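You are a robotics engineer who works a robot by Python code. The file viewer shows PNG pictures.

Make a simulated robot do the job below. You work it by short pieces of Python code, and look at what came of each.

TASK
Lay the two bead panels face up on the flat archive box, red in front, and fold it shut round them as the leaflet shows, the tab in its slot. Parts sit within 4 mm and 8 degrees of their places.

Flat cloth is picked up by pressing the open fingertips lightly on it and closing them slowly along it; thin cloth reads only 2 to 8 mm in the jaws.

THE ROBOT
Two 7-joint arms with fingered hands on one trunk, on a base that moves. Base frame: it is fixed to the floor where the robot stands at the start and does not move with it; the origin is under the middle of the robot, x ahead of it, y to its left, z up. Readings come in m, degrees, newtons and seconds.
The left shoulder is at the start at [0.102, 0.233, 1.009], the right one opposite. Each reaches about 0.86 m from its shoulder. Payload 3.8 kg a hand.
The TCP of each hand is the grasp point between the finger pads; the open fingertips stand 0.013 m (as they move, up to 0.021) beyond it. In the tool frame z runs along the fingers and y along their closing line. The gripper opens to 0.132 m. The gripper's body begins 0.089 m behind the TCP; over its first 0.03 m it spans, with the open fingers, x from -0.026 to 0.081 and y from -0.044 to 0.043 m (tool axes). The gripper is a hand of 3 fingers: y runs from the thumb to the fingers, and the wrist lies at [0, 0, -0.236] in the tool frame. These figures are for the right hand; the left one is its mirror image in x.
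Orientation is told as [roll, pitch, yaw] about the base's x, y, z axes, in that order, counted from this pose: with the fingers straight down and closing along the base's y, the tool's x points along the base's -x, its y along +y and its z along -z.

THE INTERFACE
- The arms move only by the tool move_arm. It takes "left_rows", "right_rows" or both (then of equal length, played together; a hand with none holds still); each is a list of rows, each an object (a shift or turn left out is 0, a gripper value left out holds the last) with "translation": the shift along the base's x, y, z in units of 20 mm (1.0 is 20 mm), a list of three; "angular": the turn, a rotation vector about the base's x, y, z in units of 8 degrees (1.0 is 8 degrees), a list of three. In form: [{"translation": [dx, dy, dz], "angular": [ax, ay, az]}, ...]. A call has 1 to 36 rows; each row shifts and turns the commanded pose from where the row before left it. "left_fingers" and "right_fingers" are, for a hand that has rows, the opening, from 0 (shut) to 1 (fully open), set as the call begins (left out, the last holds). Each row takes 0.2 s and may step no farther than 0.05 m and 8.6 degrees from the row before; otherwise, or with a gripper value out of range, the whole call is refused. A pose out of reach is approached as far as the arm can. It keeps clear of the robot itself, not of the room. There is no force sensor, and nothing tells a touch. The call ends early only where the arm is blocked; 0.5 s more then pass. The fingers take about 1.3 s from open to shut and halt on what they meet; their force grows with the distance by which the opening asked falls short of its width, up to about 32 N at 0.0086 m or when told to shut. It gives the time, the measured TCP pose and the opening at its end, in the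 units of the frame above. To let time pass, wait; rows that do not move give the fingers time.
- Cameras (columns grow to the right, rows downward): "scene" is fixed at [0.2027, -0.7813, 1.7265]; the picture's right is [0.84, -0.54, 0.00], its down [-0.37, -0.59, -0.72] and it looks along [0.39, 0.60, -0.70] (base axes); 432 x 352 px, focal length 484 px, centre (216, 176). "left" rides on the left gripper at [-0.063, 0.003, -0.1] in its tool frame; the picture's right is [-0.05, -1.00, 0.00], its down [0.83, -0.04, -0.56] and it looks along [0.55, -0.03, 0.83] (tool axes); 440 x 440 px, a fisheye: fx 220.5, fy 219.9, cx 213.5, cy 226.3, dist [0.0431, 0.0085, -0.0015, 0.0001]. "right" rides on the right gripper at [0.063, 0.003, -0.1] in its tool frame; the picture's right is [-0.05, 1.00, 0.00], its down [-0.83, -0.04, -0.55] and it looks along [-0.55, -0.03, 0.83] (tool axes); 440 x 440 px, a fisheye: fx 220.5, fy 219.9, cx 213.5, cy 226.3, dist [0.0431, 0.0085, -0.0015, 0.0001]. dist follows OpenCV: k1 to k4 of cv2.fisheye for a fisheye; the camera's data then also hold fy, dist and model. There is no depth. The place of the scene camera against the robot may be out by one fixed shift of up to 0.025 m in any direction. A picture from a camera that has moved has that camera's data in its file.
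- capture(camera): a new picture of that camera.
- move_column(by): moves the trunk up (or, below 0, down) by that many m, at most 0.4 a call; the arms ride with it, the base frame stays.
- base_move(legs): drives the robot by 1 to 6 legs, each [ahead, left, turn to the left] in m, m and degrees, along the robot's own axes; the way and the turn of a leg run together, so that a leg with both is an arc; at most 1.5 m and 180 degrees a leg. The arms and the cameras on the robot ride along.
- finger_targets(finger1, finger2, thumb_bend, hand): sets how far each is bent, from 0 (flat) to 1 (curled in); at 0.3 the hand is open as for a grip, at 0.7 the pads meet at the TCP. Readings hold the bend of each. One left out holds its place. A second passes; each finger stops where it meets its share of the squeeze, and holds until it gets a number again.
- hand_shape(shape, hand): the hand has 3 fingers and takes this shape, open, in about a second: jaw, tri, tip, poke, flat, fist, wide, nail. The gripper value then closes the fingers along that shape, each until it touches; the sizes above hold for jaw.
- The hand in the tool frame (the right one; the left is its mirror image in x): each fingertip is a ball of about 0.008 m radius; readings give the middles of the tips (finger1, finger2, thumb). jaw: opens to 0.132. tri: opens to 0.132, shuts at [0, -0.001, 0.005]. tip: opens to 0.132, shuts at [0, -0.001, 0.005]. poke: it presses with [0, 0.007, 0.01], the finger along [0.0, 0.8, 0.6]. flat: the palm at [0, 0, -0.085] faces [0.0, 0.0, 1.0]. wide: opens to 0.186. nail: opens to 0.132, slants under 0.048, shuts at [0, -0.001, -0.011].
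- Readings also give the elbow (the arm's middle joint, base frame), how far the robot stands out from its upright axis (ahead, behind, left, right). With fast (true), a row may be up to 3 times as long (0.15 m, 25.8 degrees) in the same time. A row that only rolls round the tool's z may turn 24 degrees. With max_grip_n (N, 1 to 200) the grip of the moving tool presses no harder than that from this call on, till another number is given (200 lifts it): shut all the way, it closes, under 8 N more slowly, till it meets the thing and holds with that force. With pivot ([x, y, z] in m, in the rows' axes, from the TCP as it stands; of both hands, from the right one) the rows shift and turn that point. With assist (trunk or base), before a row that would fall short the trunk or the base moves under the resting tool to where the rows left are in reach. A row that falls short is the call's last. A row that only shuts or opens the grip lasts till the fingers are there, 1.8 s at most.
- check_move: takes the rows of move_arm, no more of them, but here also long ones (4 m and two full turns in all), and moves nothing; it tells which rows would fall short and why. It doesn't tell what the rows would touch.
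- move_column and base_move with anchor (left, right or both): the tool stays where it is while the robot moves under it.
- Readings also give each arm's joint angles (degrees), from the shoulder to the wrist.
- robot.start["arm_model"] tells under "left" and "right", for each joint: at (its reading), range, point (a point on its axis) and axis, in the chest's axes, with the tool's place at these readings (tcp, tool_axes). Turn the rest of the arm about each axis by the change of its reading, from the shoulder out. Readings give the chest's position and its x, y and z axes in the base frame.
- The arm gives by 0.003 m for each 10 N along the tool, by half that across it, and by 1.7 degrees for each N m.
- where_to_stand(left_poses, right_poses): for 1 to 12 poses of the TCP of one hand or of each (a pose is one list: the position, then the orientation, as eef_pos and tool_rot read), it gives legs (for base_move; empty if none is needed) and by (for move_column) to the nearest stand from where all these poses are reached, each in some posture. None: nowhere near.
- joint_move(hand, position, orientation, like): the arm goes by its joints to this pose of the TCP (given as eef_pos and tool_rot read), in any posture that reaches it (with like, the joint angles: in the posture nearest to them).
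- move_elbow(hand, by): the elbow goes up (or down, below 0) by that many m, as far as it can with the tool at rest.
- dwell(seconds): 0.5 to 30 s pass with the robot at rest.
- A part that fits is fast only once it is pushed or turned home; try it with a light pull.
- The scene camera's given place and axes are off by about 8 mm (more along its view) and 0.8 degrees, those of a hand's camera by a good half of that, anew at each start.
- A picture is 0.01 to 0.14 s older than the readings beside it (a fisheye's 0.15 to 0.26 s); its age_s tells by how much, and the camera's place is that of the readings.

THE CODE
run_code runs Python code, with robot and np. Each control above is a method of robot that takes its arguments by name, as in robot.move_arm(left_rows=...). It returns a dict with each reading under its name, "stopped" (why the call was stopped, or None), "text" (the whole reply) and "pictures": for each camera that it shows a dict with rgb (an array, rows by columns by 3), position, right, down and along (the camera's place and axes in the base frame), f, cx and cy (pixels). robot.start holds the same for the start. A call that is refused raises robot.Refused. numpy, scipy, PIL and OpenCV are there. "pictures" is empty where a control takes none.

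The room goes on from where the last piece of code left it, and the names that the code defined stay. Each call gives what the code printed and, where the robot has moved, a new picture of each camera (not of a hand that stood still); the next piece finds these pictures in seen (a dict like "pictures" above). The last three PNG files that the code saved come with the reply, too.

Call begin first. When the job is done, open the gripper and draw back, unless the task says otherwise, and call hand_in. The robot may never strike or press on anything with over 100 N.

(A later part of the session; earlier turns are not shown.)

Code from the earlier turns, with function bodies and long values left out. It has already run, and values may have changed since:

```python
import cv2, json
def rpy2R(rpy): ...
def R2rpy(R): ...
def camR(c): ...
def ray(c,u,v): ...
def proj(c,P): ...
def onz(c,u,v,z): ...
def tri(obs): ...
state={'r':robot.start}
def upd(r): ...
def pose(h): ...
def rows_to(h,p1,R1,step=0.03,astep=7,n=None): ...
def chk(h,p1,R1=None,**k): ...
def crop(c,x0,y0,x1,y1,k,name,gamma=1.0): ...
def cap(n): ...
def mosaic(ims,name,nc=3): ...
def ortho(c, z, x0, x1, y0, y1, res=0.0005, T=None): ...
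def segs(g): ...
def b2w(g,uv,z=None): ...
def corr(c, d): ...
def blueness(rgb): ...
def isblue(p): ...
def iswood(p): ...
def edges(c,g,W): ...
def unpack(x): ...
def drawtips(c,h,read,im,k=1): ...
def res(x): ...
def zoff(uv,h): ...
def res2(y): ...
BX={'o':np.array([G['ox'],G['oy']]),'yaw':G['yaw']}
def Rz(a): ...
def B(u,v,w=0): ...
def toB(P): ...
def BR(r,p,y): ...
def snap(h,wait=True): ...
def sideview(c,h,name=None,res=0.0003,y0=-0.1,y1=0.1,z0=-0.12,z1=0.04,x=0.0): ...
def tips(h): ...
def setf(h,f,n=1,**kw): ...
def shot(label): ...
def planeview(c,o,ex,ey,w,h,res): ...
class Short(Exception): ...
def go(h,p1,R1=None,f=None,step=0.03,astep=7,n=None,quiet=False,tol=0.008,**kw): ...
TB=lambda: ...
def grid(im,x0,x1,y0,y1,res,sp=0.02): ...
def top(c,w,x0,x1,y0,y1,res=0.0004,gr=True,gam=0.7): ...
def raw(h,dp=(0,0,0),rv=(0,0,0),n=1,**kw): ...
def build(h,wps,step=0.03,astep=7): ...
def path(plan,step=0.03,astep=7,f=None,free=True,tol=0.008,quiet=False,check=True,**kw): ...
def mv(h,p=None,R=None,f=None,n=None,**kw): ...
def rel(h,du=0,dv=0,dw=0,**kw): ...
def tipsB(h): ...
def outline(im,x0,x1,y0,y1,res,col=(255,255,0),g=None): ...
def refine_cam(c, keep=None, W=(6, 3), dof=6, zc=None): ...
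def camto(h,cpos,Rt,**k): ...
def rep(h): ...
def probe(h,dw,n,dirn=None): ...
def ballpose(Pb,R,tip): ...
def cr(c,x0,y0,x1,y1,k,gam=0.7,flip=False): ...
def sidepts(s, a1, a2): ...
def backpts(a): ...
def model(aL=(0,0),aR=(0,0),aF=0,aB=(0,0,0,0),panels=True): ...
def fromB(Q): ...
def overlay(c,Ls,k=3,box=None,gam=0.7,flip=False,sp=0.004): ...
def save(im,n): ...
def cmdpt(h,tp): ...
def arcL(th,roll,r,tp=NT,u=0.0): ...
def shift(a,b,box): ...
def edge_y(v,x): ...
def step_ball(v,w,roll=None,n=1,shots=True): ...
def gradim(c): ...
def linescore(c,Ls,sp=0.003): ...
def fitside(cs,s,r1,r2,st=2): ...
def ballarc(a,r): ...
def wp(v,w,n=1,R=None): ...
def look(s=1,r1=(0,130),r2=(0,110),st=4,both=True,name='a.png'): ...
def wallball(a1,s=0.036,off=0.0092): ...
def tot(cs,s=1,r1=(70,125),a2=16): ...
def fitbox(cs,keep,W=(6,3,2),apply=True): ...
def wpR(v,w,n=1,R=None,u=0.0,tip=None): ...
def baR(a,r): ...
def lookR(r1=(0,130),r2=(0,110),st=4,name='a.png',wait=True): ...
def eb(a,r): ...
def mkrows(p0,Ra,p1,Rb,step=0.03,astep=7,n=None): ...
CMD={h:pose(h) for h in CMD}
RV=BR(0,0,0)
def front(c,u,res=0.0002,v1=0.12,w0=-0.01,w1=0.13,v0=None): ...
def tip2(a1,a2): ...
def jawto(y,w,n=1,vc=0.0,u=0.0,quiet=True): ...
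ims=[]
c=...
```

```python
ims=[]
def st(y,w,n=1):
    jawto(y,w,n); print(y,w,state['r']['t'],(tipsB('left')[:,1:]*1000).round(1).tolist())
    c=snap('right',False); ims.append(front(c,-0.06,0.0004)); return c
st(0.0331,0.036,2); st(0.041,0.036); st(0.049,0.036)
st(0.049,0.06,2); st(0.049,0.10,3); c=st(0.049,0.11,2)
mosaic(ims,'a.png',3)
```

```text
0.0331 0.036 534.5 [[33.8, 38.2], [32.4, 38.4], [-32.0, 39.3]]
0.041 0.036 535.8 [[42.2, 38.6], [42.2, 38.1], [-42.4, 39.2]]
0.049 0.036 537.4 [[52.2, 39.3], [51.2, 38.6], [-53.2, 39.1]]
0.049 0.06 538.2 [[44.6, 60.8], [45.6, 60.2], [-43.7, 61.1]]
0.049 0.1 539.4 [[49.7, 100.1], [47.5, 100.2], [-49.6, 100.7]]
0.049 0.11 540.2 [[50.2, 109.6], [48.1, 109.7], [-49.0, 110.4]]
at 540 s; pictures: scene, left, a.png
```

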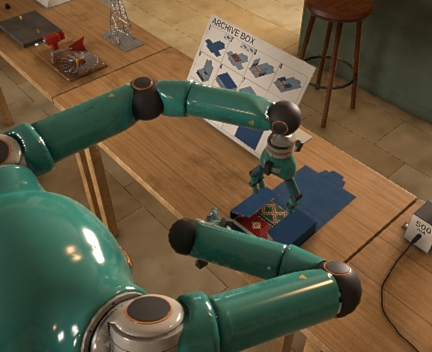

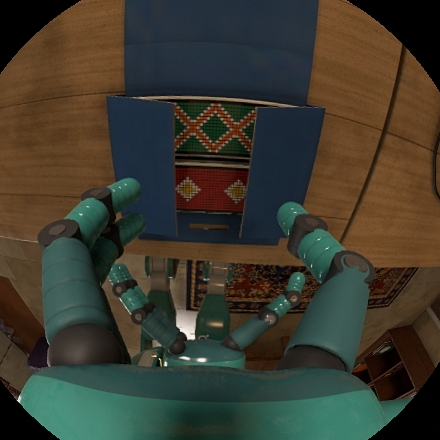

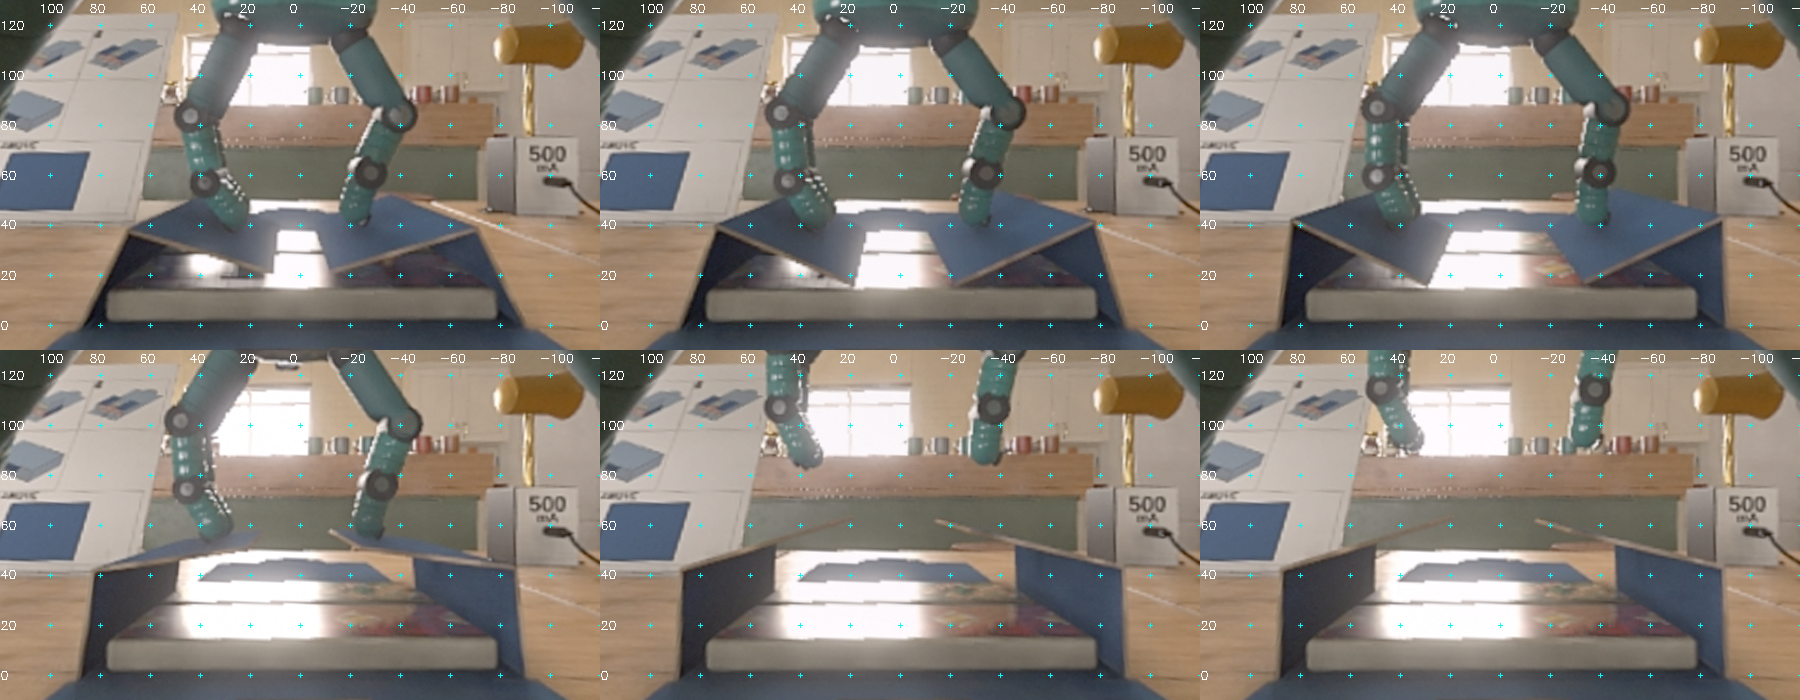

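```python
def fitprof(c,r1=(80,125),r2=(55,125)):
    out=[]
    for s in (1,-1):
        f=lambda a1,a2:linescore(c,[sidepts(s,a1,a2)[[0,1,2,3]]],0.002)
        b=max((f(a1,a2),a1,a2) for a1 in np.arange(*r1,2.) for a2 in np.arange(*r2,2.))
        b=max((f(a1,a2),a1,a2) for a1 in b[1]+np.arange(-2,2.1,0.5) for a2 in b[2]+np.arange(-3,3.1,0.5))
        out.append((float(b[1]),float(b[2])))
    return out
print(fitprof(c))
ims=[]
def st(y,w,n=1,vc=0.002):
    jawto(y,w,n,vc=vc); print(y,w,state['r']['t'],(tipsB('left')[:,1:]*1000).round(1).tolist())
    c=snap('right',False); ims.append(front(c,-0.06,0.0004)); print(fitprof(c)); return c
jawto(0.044,0.072,2,vc=0.002); st(0.044,0.052,3); st(0.044,0.039,2); c=st(0.050,0.039)
mosaic(ims,'a.png',3)
```

```text
[(98.0, 53.5), (95.0, 73.0)]
0.044 0.052 542.1 [[46.7, 52.5], [45.5, 53.0], [-42.4, 53.3]]
[(96.0, 80.0), (96.0, 78.0)]
0.044 0.039 542.9 [[46.5, 41.4], [44.8, 41.1], [-43.1, 41.4]]
[(108.5, 94.0), (99.0, 100.0)]
0.05 0.039 544.0 [[54.1, 40.3], [52.4, 41.4], [-52.2, 41.7]]
[(97.5, 109.5), (90.0, 110.5)]
at 544 s; pictures: scene, left, a.png
```

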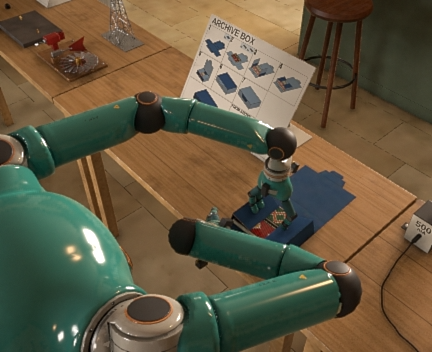

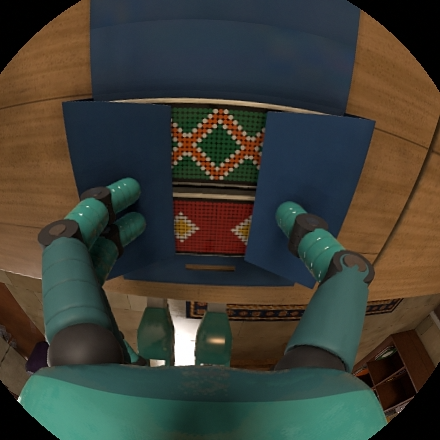

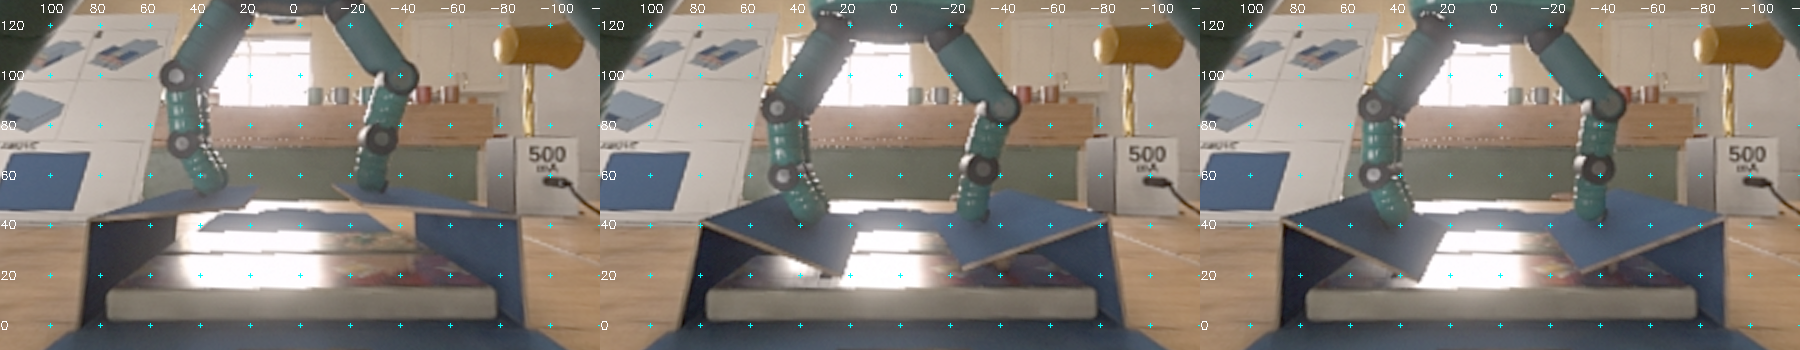

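```python
ims=[]
upd(robot.dwell(seconds=20)); c=snap('right',False); ims.append(front(c,-0.06,0.0004)); print(fitprof(c))
jawto(0.050,0.055,3,vc=0.002); c=st(0.050,0.11,3)
c=snap('right'); 
mosaic(ims,'a.png',2); save(front(c,-0.0643,0.00016,w1=0.07),'b.png')
```

```text
[(106.5, 101.0), (95.0, 106.0)]
0.05 0.11 567.7 [[50.8, 108.3], [50.5, 110.6], [-49.6, 110.4]]
[(92.0, 83.5), (92.5, 81.5)]
at 568 s; pictures: scene, left, a.png, b.png
```

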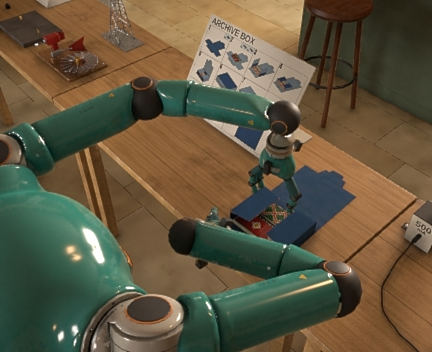

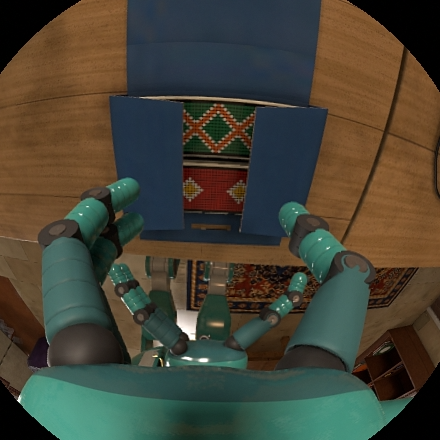

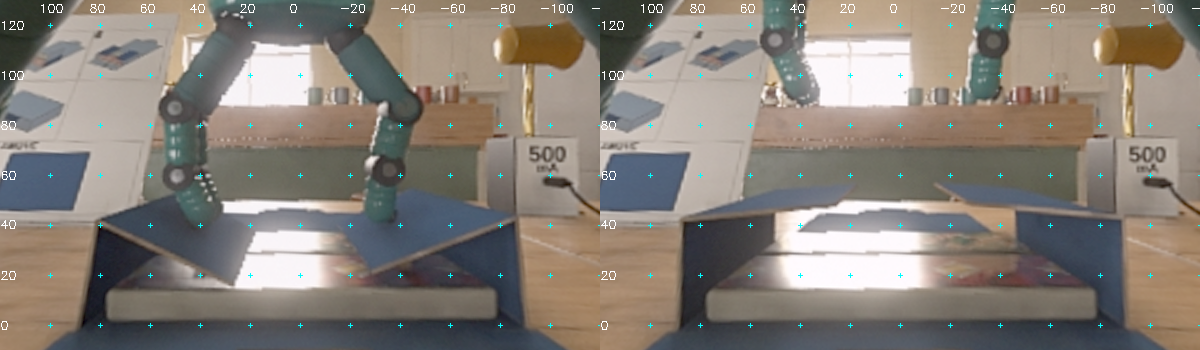

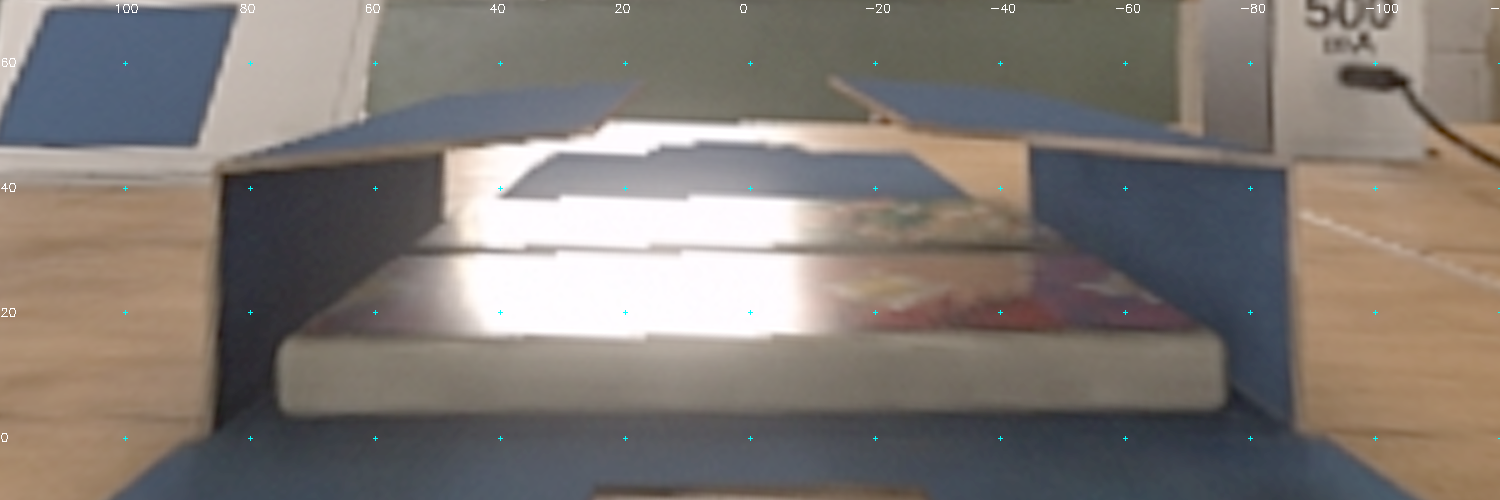

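```python
ims=[]
jawto(0.046,0.062,3,vc=0.001); st(0.046,0.040,3,vc=0.001); st(0.052,0.040,vc=0.002)
upd(robot.dwell(seconds=4)); st(0.056,0.0415,vc=0.002)
upd(robot.dwell(seconds=6)); c=snap('right',False); ims.append(front(c,-0.06,0.0004)); print(fitprof(c))
jawto(0.056,0.055,3,vc=0.002); c=st(0.056,0.11,3)
c=snap('right'); print(fitprof(c))
mosaic(ims,'a.png',3); save(front(c,-0.0643,0.00016,w1=0.07),'b.png')
```

```text
0.046 0.04 570.3 [[45.4, 39.3], [46.4, 39.6], [-46.2, 39.9]]
[(101.5, 102.0), (96.5, 103.5)]
0.052 0.04 571.0 [[54.1, 38.3], [53.4, 38.3], [-53.6, 40.1]]
[(94.5, 113.0), (88.5, 113.0)]
0.056 0.0415 575.8 [[58.3, 41.0], [56.9, 40.6], [-50.6, 41.7]]
[(94.0, 111.0), (90.0, 110.0)]
[(93.0, 114.0), (86.5, 114.0)]
0.056 0.11 584.3 [[60.0, 108.1], [59.3, 109.9], [-54.1, 110.6]]
[(87.0, 92.5), (88.5, 88.0)]
[(87.0, 92.5), (88.5, 88.0)]
at 585 s; pictures: scene, left, a.png, b.png
```

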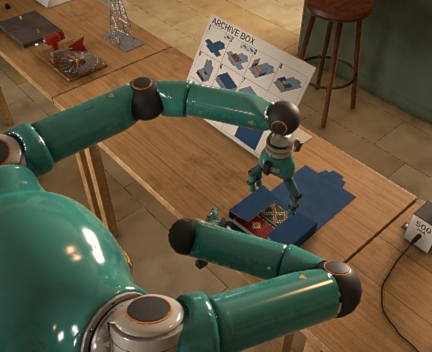

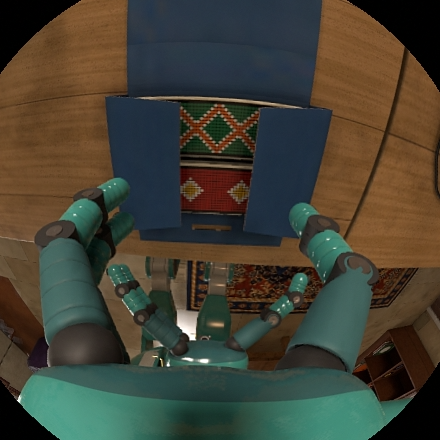

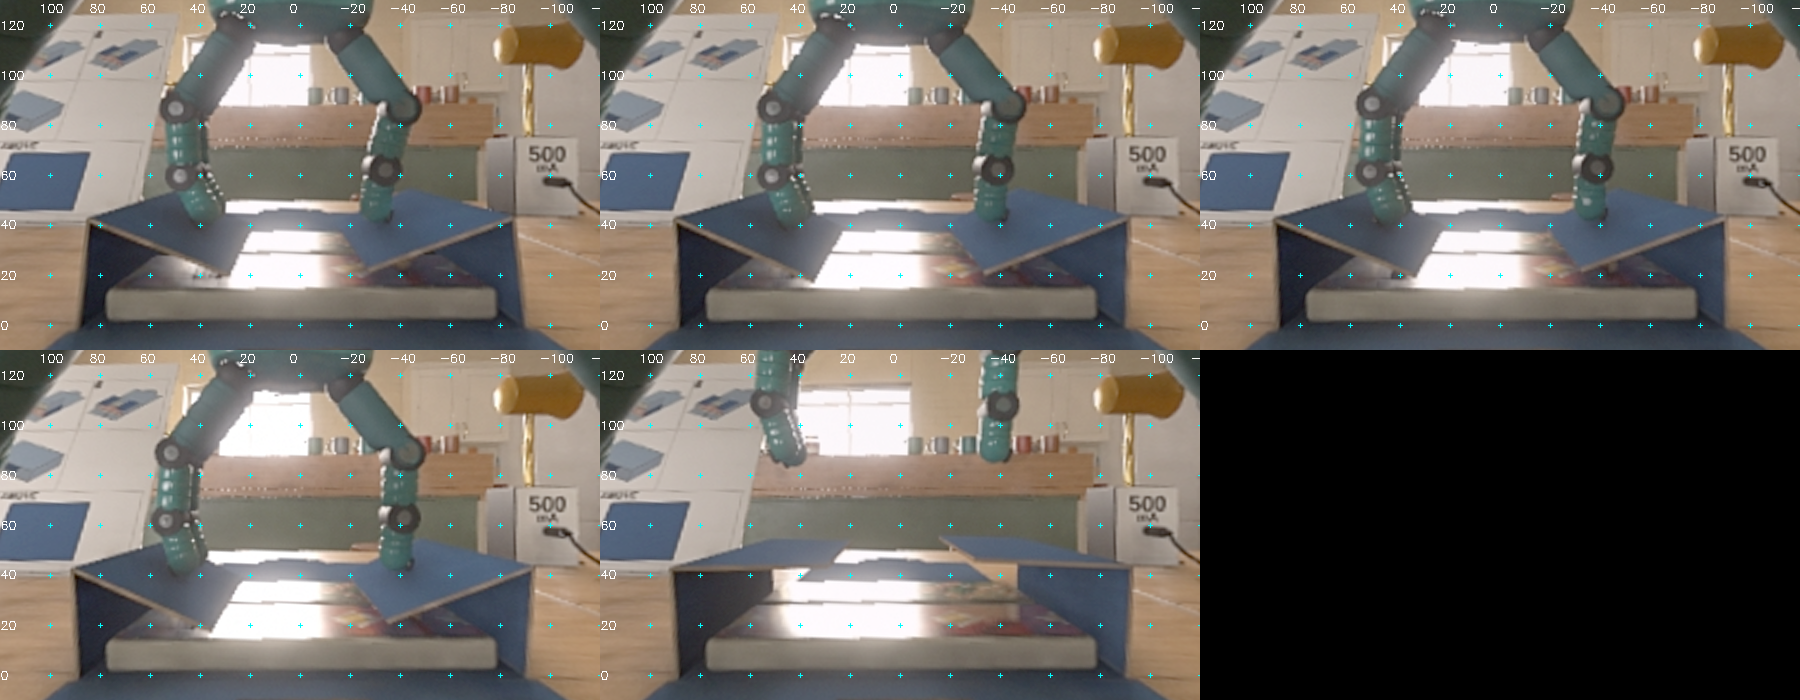

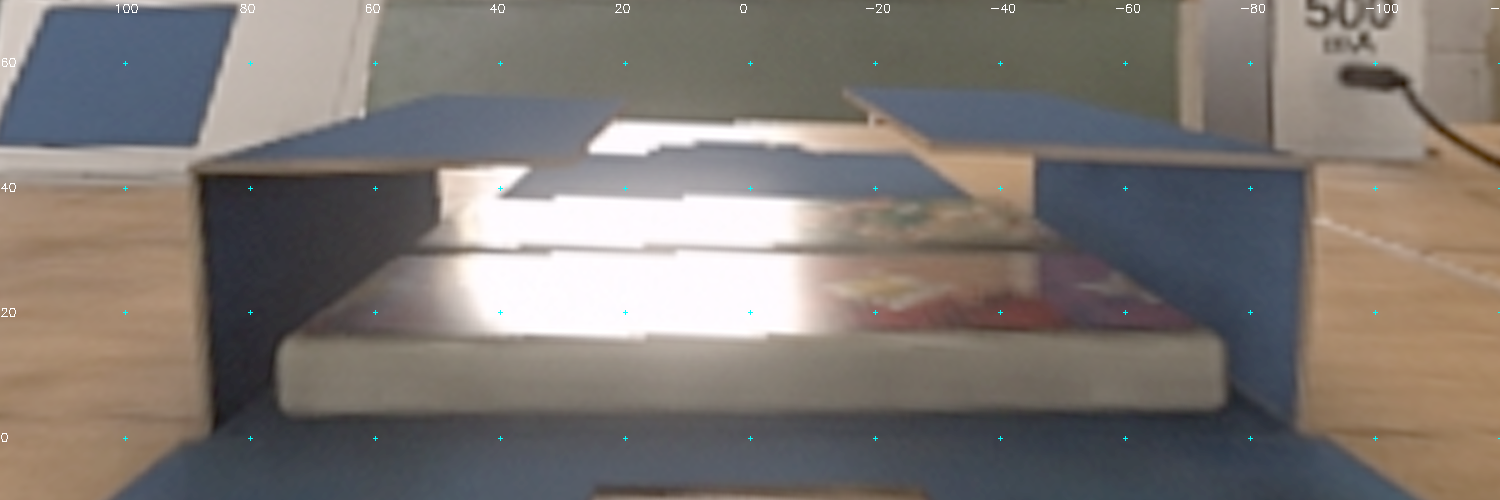

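```python
AL=(88,92); AR=(88.5,88)
mv('right',B(-0.15,-0.02,0.09),BR(0,-35,0))
mv('right',B(-0.20,-0.02,0.10),BR(0,-25,0))
upd(robot.hand_shape(shape='wide',hand='left')); setf('left',0.85)
mv('left',B(0.0,0.0005,0.09),BR(0,-10,0)); c1=snap('left'); c2=snap('right',False)
e=(-0.22,0.13,-0.2,0.2,0.0004)
save(outline(top(c1,0.0,*e),*e),'a.png')
mv('left',B(0.0,0.0005,0.057),RV,step=0.015); c=snap('right'); print(tipsB('left')*1000)
save(overlay(c,model(aL=AL,aR=AR),4,(100,130,340,340),flip=True),'b.png')
```

```text
right B [-151.   -21.    90.5] [  0.1 -34.6   0.1] gap 0.1858 err [-1.  -1.   0.5] [0.1 0.4 0.2] elb [-195. -304.  283.]
right B [-199.8  -18.3  100.8] [ -0.3 -25.1   0. ] gap 0.1858 err [0.2 1.7 0.8] [-0.3 -0.1 -0.1] elb [-290. -142.  584.]
left B [-0.9  1.3 87.8] [ -0.  -10.2  -0.1] gap 0.158 err [-0.9  0.8 -2.2] [-0.  -0.2 -0.1] elb [-159.  277.  349.]
left B [ 0.6  0.2 55.5] [0.  0.1 0. ] gap 0.158 err [ 0.6 -0.3 -1.5] [-0.   0.1  0. ] elb [-159.  251.  321.]
[[ 12.4408  86.2802  58.9792]
 [-11.2627  87.1313  58.0206]
 [  1.2016 -88.6434  59.1995]]
at 594 s; pictures: scene, right, left, a.png, b.png
```

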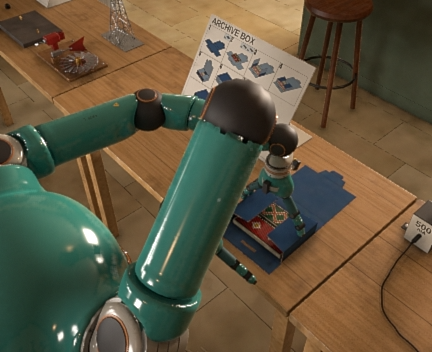

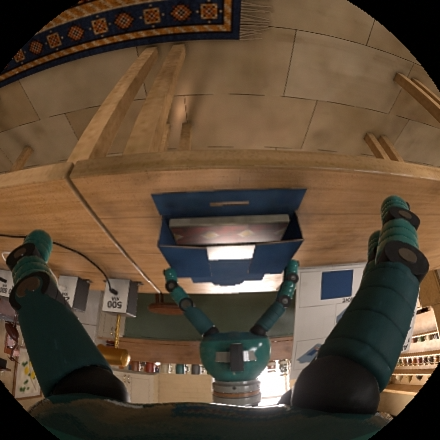

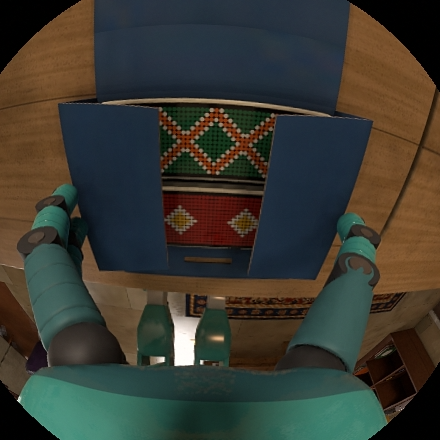

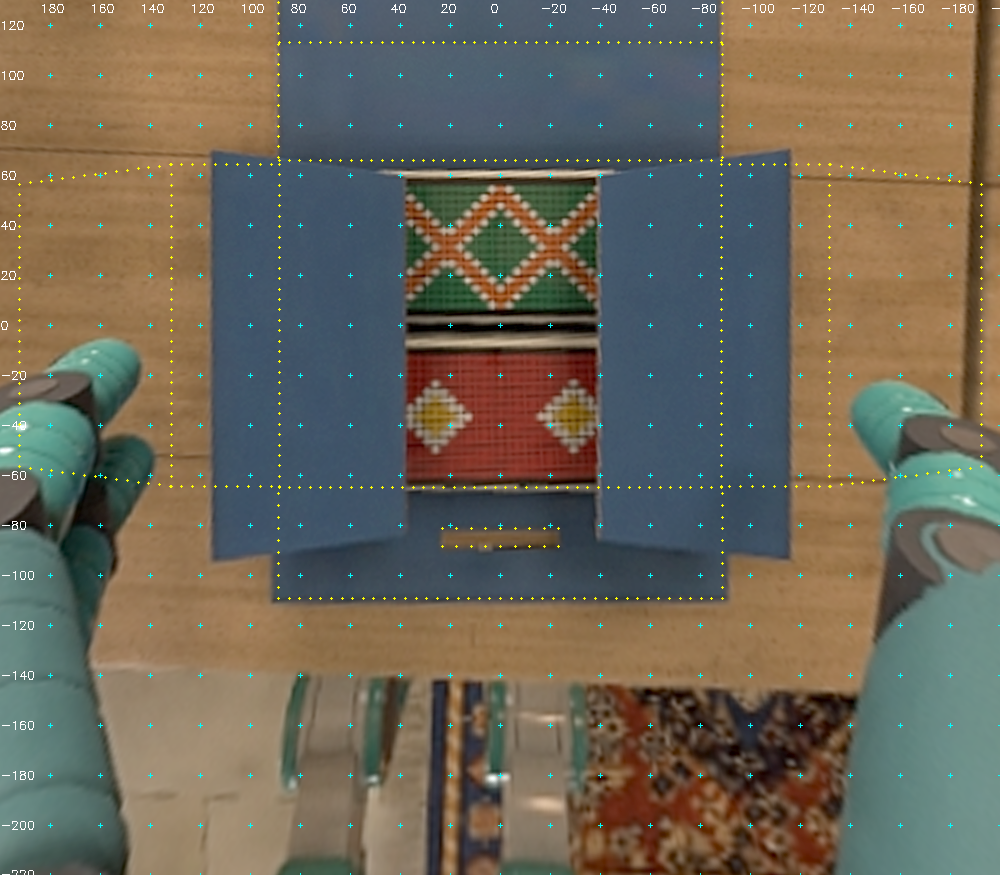

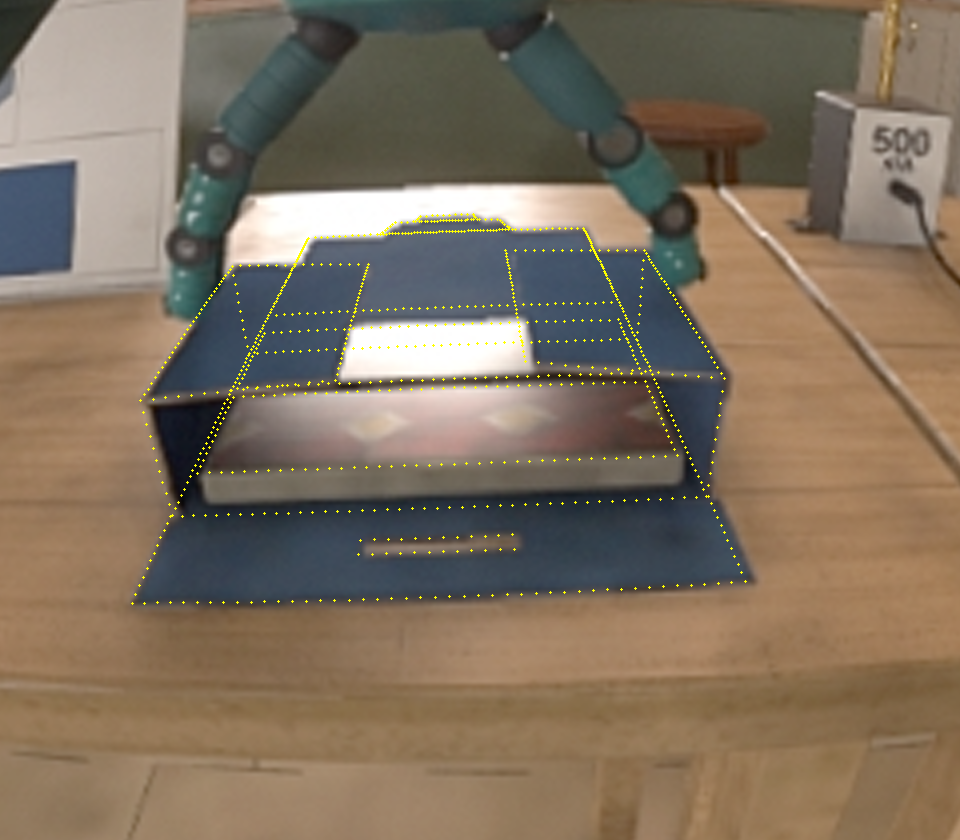

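```python
probe('left',-0.0015,6); print(tipsB('left')*1000)
c0=snap('left'); cr0=snap('right',False)
rel('left',du=-0.015,n=4,free=False)
c1=snap('left'); cr1=snap('right',False)
print('panel in hand cam',shift(c0,c1,(170,110,260,245)),'table',shift(c0,c1,(5,60,50,200)))
save(np.hstack([cr(k,100,130,340,340,3,flip=True) for k in (cr0,cr1)]),'a.png')
```

```text
cmd [ 0.2  0.4 55. ] err [ 0.3  0.7 -0.8] [-0.   0.1  0.1] tips [[86.0, -3.6], [86.9, -2.6], [-88.9, -3.8]] [0.18, 0.18, 0.1]
cmd [ 0.2  0.4 53.5] err [1.  0.8 0. ] [-0.   0.1  0. ] tips [[86.0, -3.6], [86.9, -2.6], [-88.9, -3.8]] [0.18, 0.18, 0.1]
cmd [ 0.2  0.4 52. ] err [-0.5  1.7  1.1] [-0.   0.1  0.1] tips [[86.0, -3.6], [86.9, -2.6], [-88.9, -3.8]] [0.18, 0.18, 0.1]
cmd [ 0.2  0.4 50.5] err [0.4 0.9 0.3] [-0.   0.1  0. ] tips [[86.0, -3.6], [86.9, -2.6], [-88.9, -3.8]] [0.18, 0.18, 0.1]
cmd [ 0.2  0.4 49. ] err [-0.7 -1.1  1.9] [-0.   0.1  0.1] tips [[86.0, -3.6], [86.9, -2.6], [-88.9, -3.8]] [0.18, 0.18, 0.1]
cmd [ 0.2  0.4 47.5] err [-0.4  0.   0.7] [ 0.  -0.   0.1] tips [[87.7, -3.5], [86.9, -2.6], [-88.9, -3.8]] [0.18, 0.18, 0.1]
[[ 12.1475  88.1528  51.7   ]
 [-12.1508  87.3028  50.8   ]
 [  0.3114 -88.4719  52.    ]]
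left B [-13.8   1.   50.5] [-0.  -0.1 -0.1] gap 0.1603 err [1.  0.6 3. ] [-0.  -0.1 -0.1] elb [-158.  259.  320.]
panel in hand cam [nan nan] table [ 4.3134 -6.2685]
at 599 s; pictures: scene, left, a.png
```

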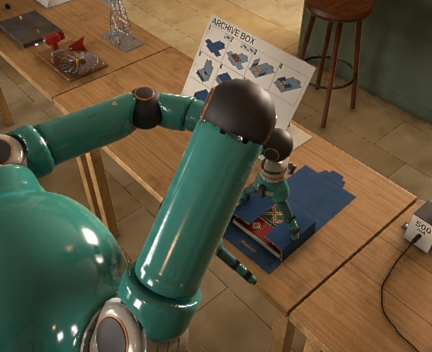

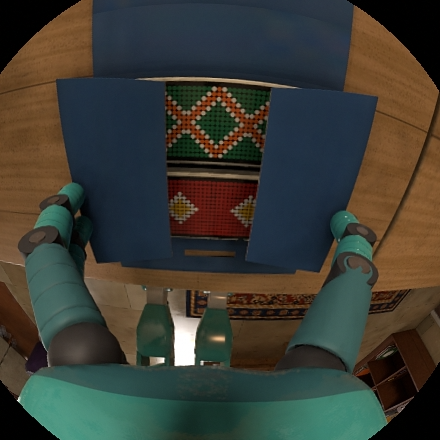

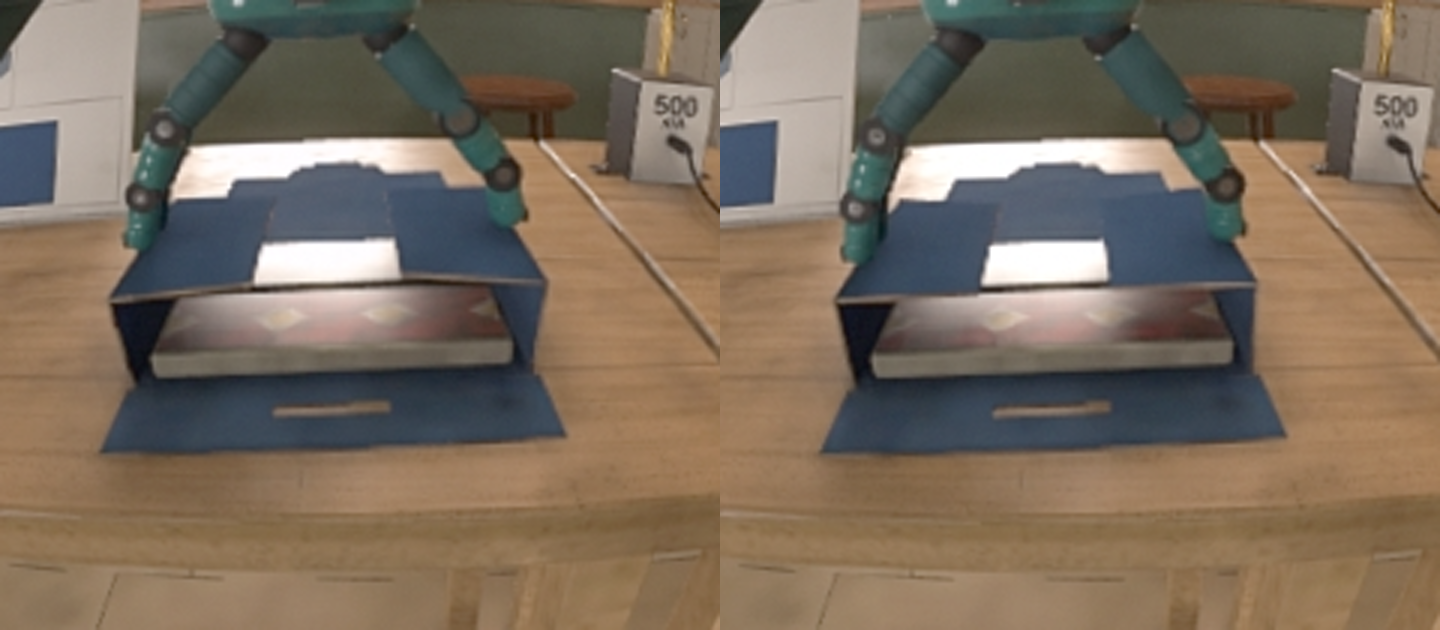

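```python
rel('left',dw=0.03,step=0.01)
RH=BR(0,3,-3.9)
print(robot.check_move(left_rows=build('left',[(B(0.095,0,0.08),RH),(B(0.095,0,0.018),RH)])[0])['text'])
mv('left',B(0.095,0.0,0.08),RH,f=0.87)
mv('left',B(0.092,0.0,0.016),RH,step=0.015)
c=snap('left'); print(tipsB('left')*1000); c2=snap('right',False)
save(overlay(c,model(aL=AL,aR=AR),4,(10,130,420,330)),'a.png')
```

```text
left B [-14.8   1.7  78.1] [-0.  -0.1 -0.1] gap 0.1571 err [0.  1.3 0.6] [-0.  -0.1 -0.1] elb [-160.  262.  333.]
left hand would fall short: row 3, 4, 7 (row 3: the arm is stretched; short by 0.009 m and 0.0 degrees; no clear posture reaches the last pose from here; it does with the base 0.1 m ahead and 0.0 to the left; it does with the tool turned by [4.0, -30.0, 0.0] degrees about the base axes; with assist the robot looks for a place from which the rows are in reach)
left fingertips at the last pose, as now bent (base frame): [[0.831, -0.093, 0.781], [0.807, -0.096, 0.782], [0.841, -0.268, 0.783]]
Traceback (most recent call last):
  File "code83", line 5, in <module>
    mv('left',B(0.095,0.0,0.08),RH,f=0.87)
    ~~^^^^^^^^^^^^^^^^^^^^^^^^^^^^^^^^^^^^
  File "code27", line 39, in mv
    return path({h:[(p,R,n)]},f=None if f is None else {h:f},**kw)
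  File "code27", line 23, in path
    if 'every row is in reach' not in t: raise Short(t)
                                         ^^^^^^^^^^^^^^
Short: left hand would fall short: row 3, 4 (row 3: the arm is stretched; short by 0.009 m and 0.0 degrees; no clear posture reaches the last pose from here; it does with the base 0.1 m ahead and 0.0 to the left; it does with the tool turned by [4.0, -30.0, 0.0] degrees about the base axes; with assist the robot looks for a place from which the rows are in reach)
left fingertips at the last pose, as now bent (base frame): [[0.831, -0.093, 0.843], [0.807, -0.096, 0.845], [0.841, -0.268, 0.845]]
at 601 s; pictures: scene, left
```

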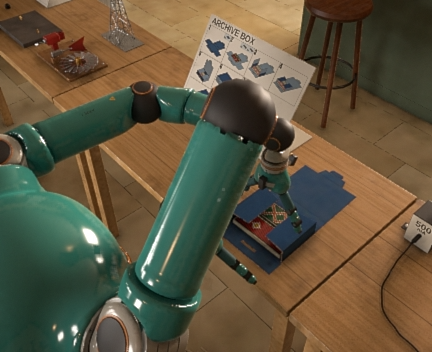

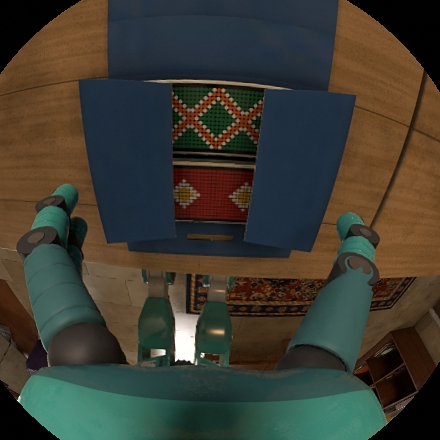

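```python
def base(legs):
    r=upd(robot.base_move(legs=legs))
    for h in CMD: CMD[h]=pose(h); rep(h)
    print(r['robot x, y, heading'])
base([[0.07,0,0]])
c1=snap('left'); c2=snap('right',False)
fitbox([c1,c2],[0,1]+list(range(14,32)))
mv('left',B(0.095,0.0,0.08),RH,f=0.87)
mv('left',B(0.092,0.0,0.016),RH,step=0.015)
c=snap('left'); print(tipsB('left')*1000); c2=snap('right',False)
save(overlay(c,model(aL=AL,aR=AR),4,(10,130,420,330)),'a.png')
```

```text
left B [56.3  1.  77.7] [-0.  -0.1 -0.1] gap 0.1571 err [0. 0. 0.] [0. 0. 0.] elb [-87. 262. 332.]
right B [-129.5  -19.   100.3] [ -0.  -25.4  -0.1] gap 0.1858 err [0. 0. 0.] [0. 0. 0.] elb [-215. -144.  585.]
[0.2349, -0.2326, 10.2]
fitbox [53, 38] shift [-1.  -0.1] yaw -0.06
left B [96.2 -0.8 79.5] [ 0.   3.4 -3.9] gap 0.1611 err [ 1.2 -0.8 -0.5] [ 0.   0.4 -0.1] elb [-95. 216. 326.]
left B [91.8 -1.6 17.3] [ 0.2  3.3 -3.7] gap 0.1623 err [-0.2 -1.6  1.3] [0.2 0.3 0.1] elb [-96. 215. 294.]
[[109.6635  85.939   20.9169]
 [ 86.1424  87.6699  21.8768]
 [ 85.6092 -91.4805  23.1163]]
at 606 s; pictures: scene, right, left, a.png
```

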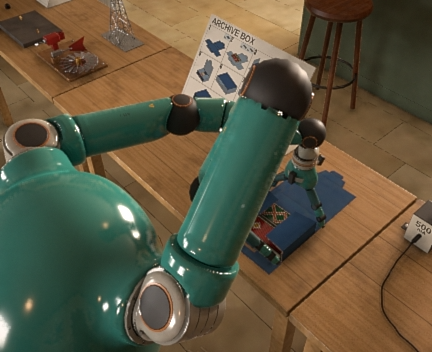

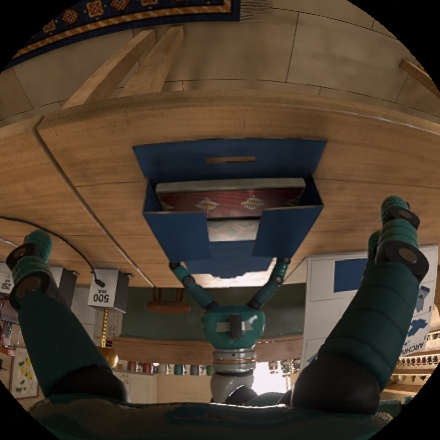

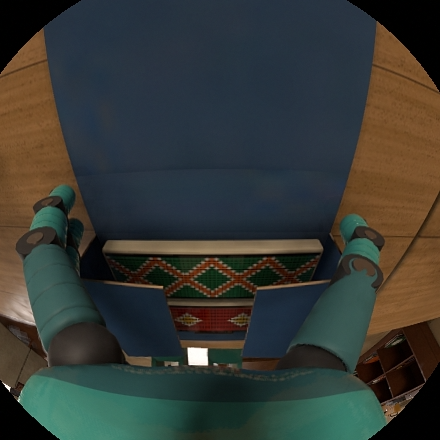

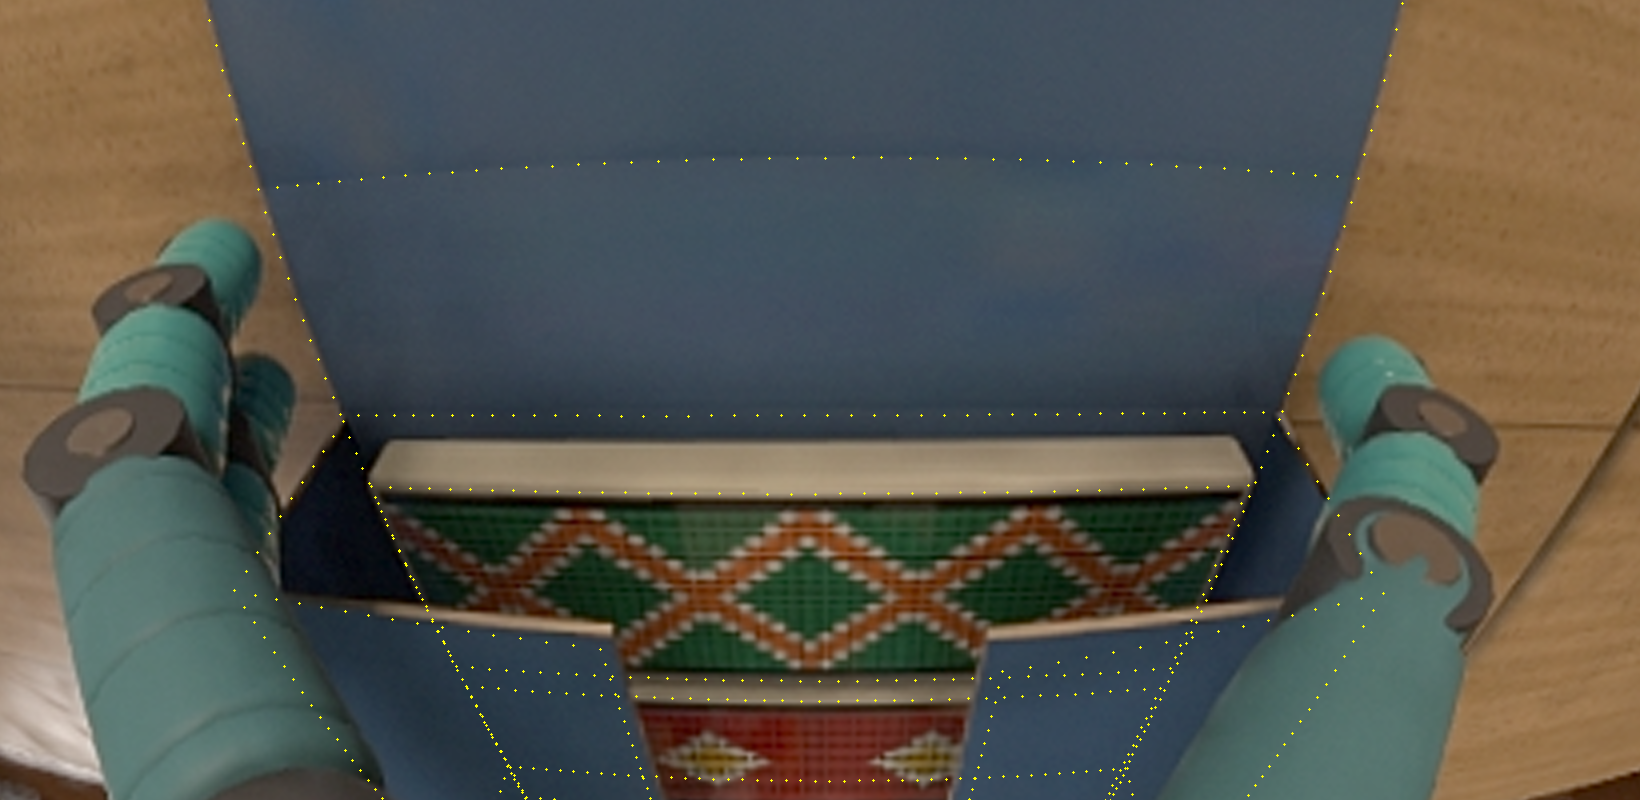

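```python
rel('left',dv=0.0015,du=-0.008,n=2)
rel('left',du=-0.025,n=8,free=False)
c=snap('left'); c2=snap('right',False); print(tipsB('left')*1000)
BX['o']=B(-0.02,0)[:2]
save(np.hstack([overlay(c,model(aL=AL,aR=AR),2),overlay(c2,model(aL=AL,aR=AR),2,flip=True)]),'a.png')
```

```text
left B [83.3  0.2 16.4] [ 0.2  3.1 -3.8] gap 0.1623 err [-0.6 -0.8 -0.1] [ 0.1 -0.  -0. ] elb [-91. 225. 293.]
left B [58.9 -0.  16. ] [ 0.2  3.1 -3.8] gap 0.1624 err [ 0.2 -0.7 -0.4] [ 0.1 -0.  -0. ] elb [-89. 248. 298.]
[[ 76.8096  87.4949  19.3627]
 [ 53.2915  89.2662  20.3222]
 [ 52.4638 -89.8807  21.8733]]
at 610 s; pictures: scene, left, a.png
```

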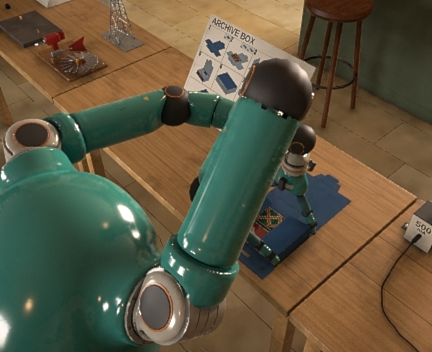

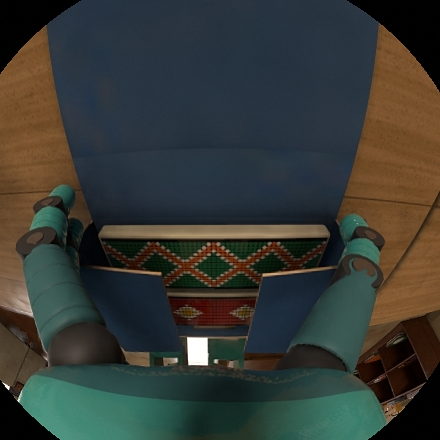

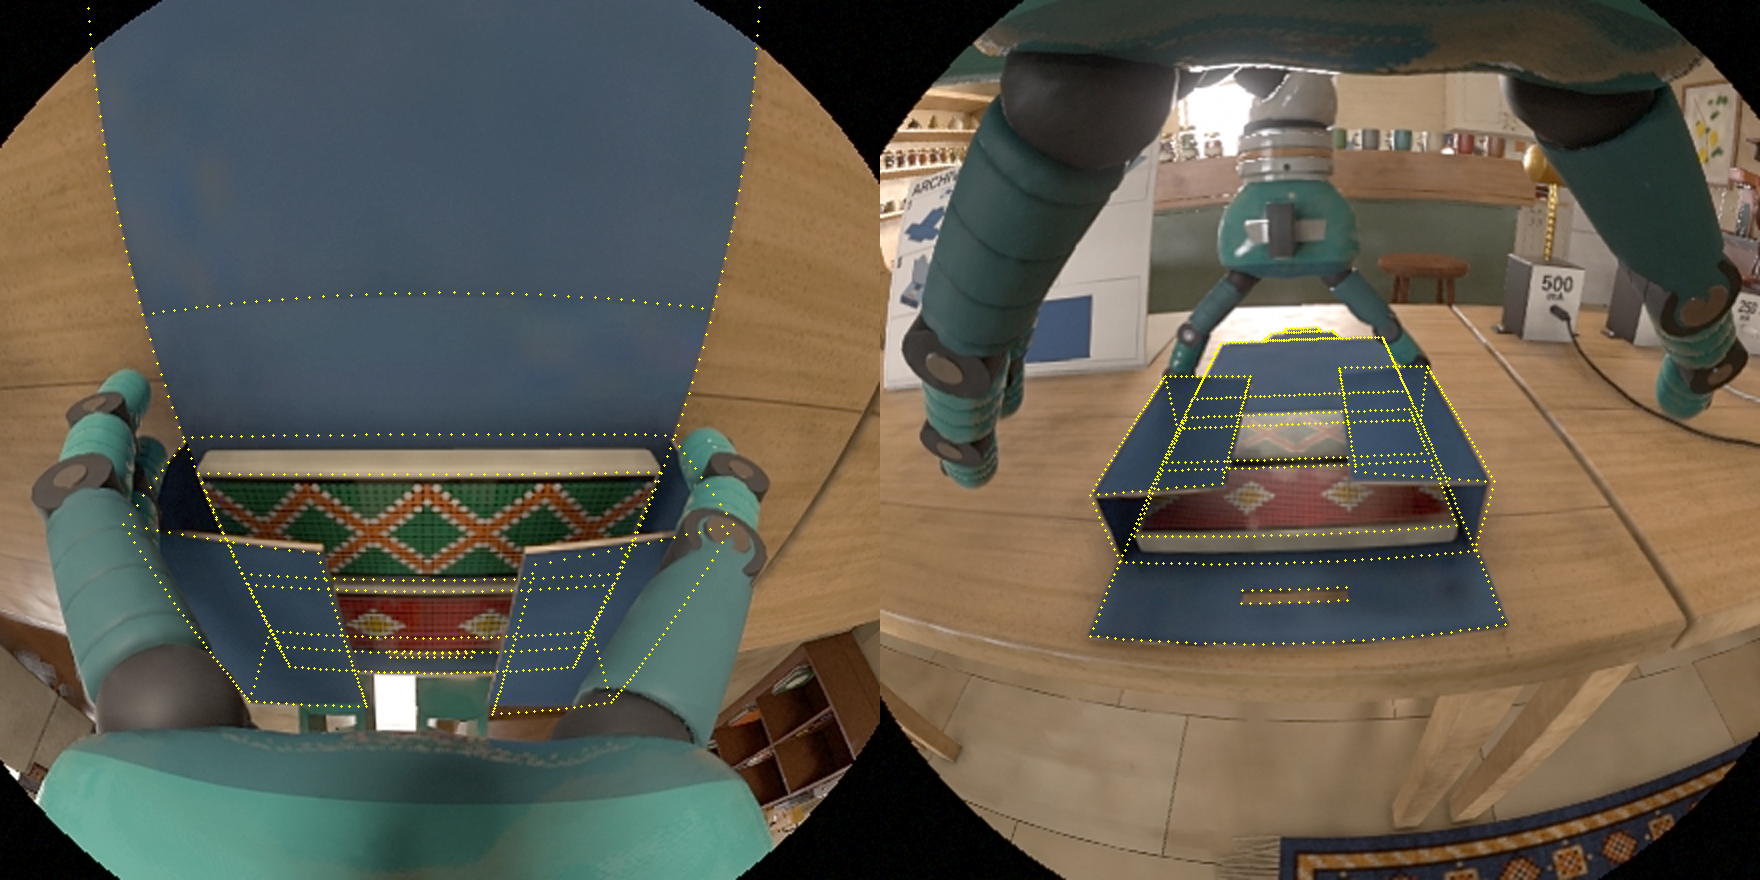

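```python
rel('left',du=-0.038,n=12,free=False)
rel('left',du=0.012,n=3)
rel('left',dw=0.09,step=0.02)
BX['o']=B(-0.038,0)[:2]
base([[-0.10,0,0]])
mv('left',B(0.0,0.0,0.11),BR(0,-15,0))
c1=snap('left'); c2=snap('right',False)
cs2=fitbox([c1,c2],[0,1]+list(range(14,32)))
e=(-0.16,0.13,-0.2,0.2,0.0004)
save(outline(top(c1,0.0,*e),*e),'a.png')
```

```text
left B [41.4 -0.3 15.4] [ 0.1  3.1 -3.7] gap 0.163 err [ 0.7 -1.  -1. ] [-0.  -0.   0.1] elb [-66. 269. 301.]
left B [51.5  0.5 17.8] [ 0.1  3.2 -3.7] gap 0.1631 err [-1.2 -0.2  1.4] [-0.   0.1  0.1] elb [-66. 264. 299.]
left B [ 52.    1.5 107.3] [ 0.   3.1 -3.7] gap 0.1631 err [-0.3  0.9  0.4] [-0.1 -0.   0.1] elb [-67. 268. 345.]
left B [-11.4   2.2 107.2] [ 0.   3.1 -3.7] gap 0.1631 err [0. 0. 0.] [0. 0. 0.] elb [-130.  270.  349.]
right B [-172.9  -17.7   99.8] [ -0.1 -25.3   0.1] gap 0.1858 err [0. 0. 0.] [0. 0. 0.] elb [-258. -139.  587.]
[0.1293, -0.2508, 9.8]
left B [  1.3  -0.6 109.3] [ -0.1 -15.1  -0.2] gap 0.1631 err [ 1.3 -0.6 -0.7] [-0.1 -0.1 -0.2] elb [-135.  288.  362.]
fitbox [50, 41] shift [1. 0.] yaw -0.11
at 618 s; pictures: scene, right, left, a.png
```

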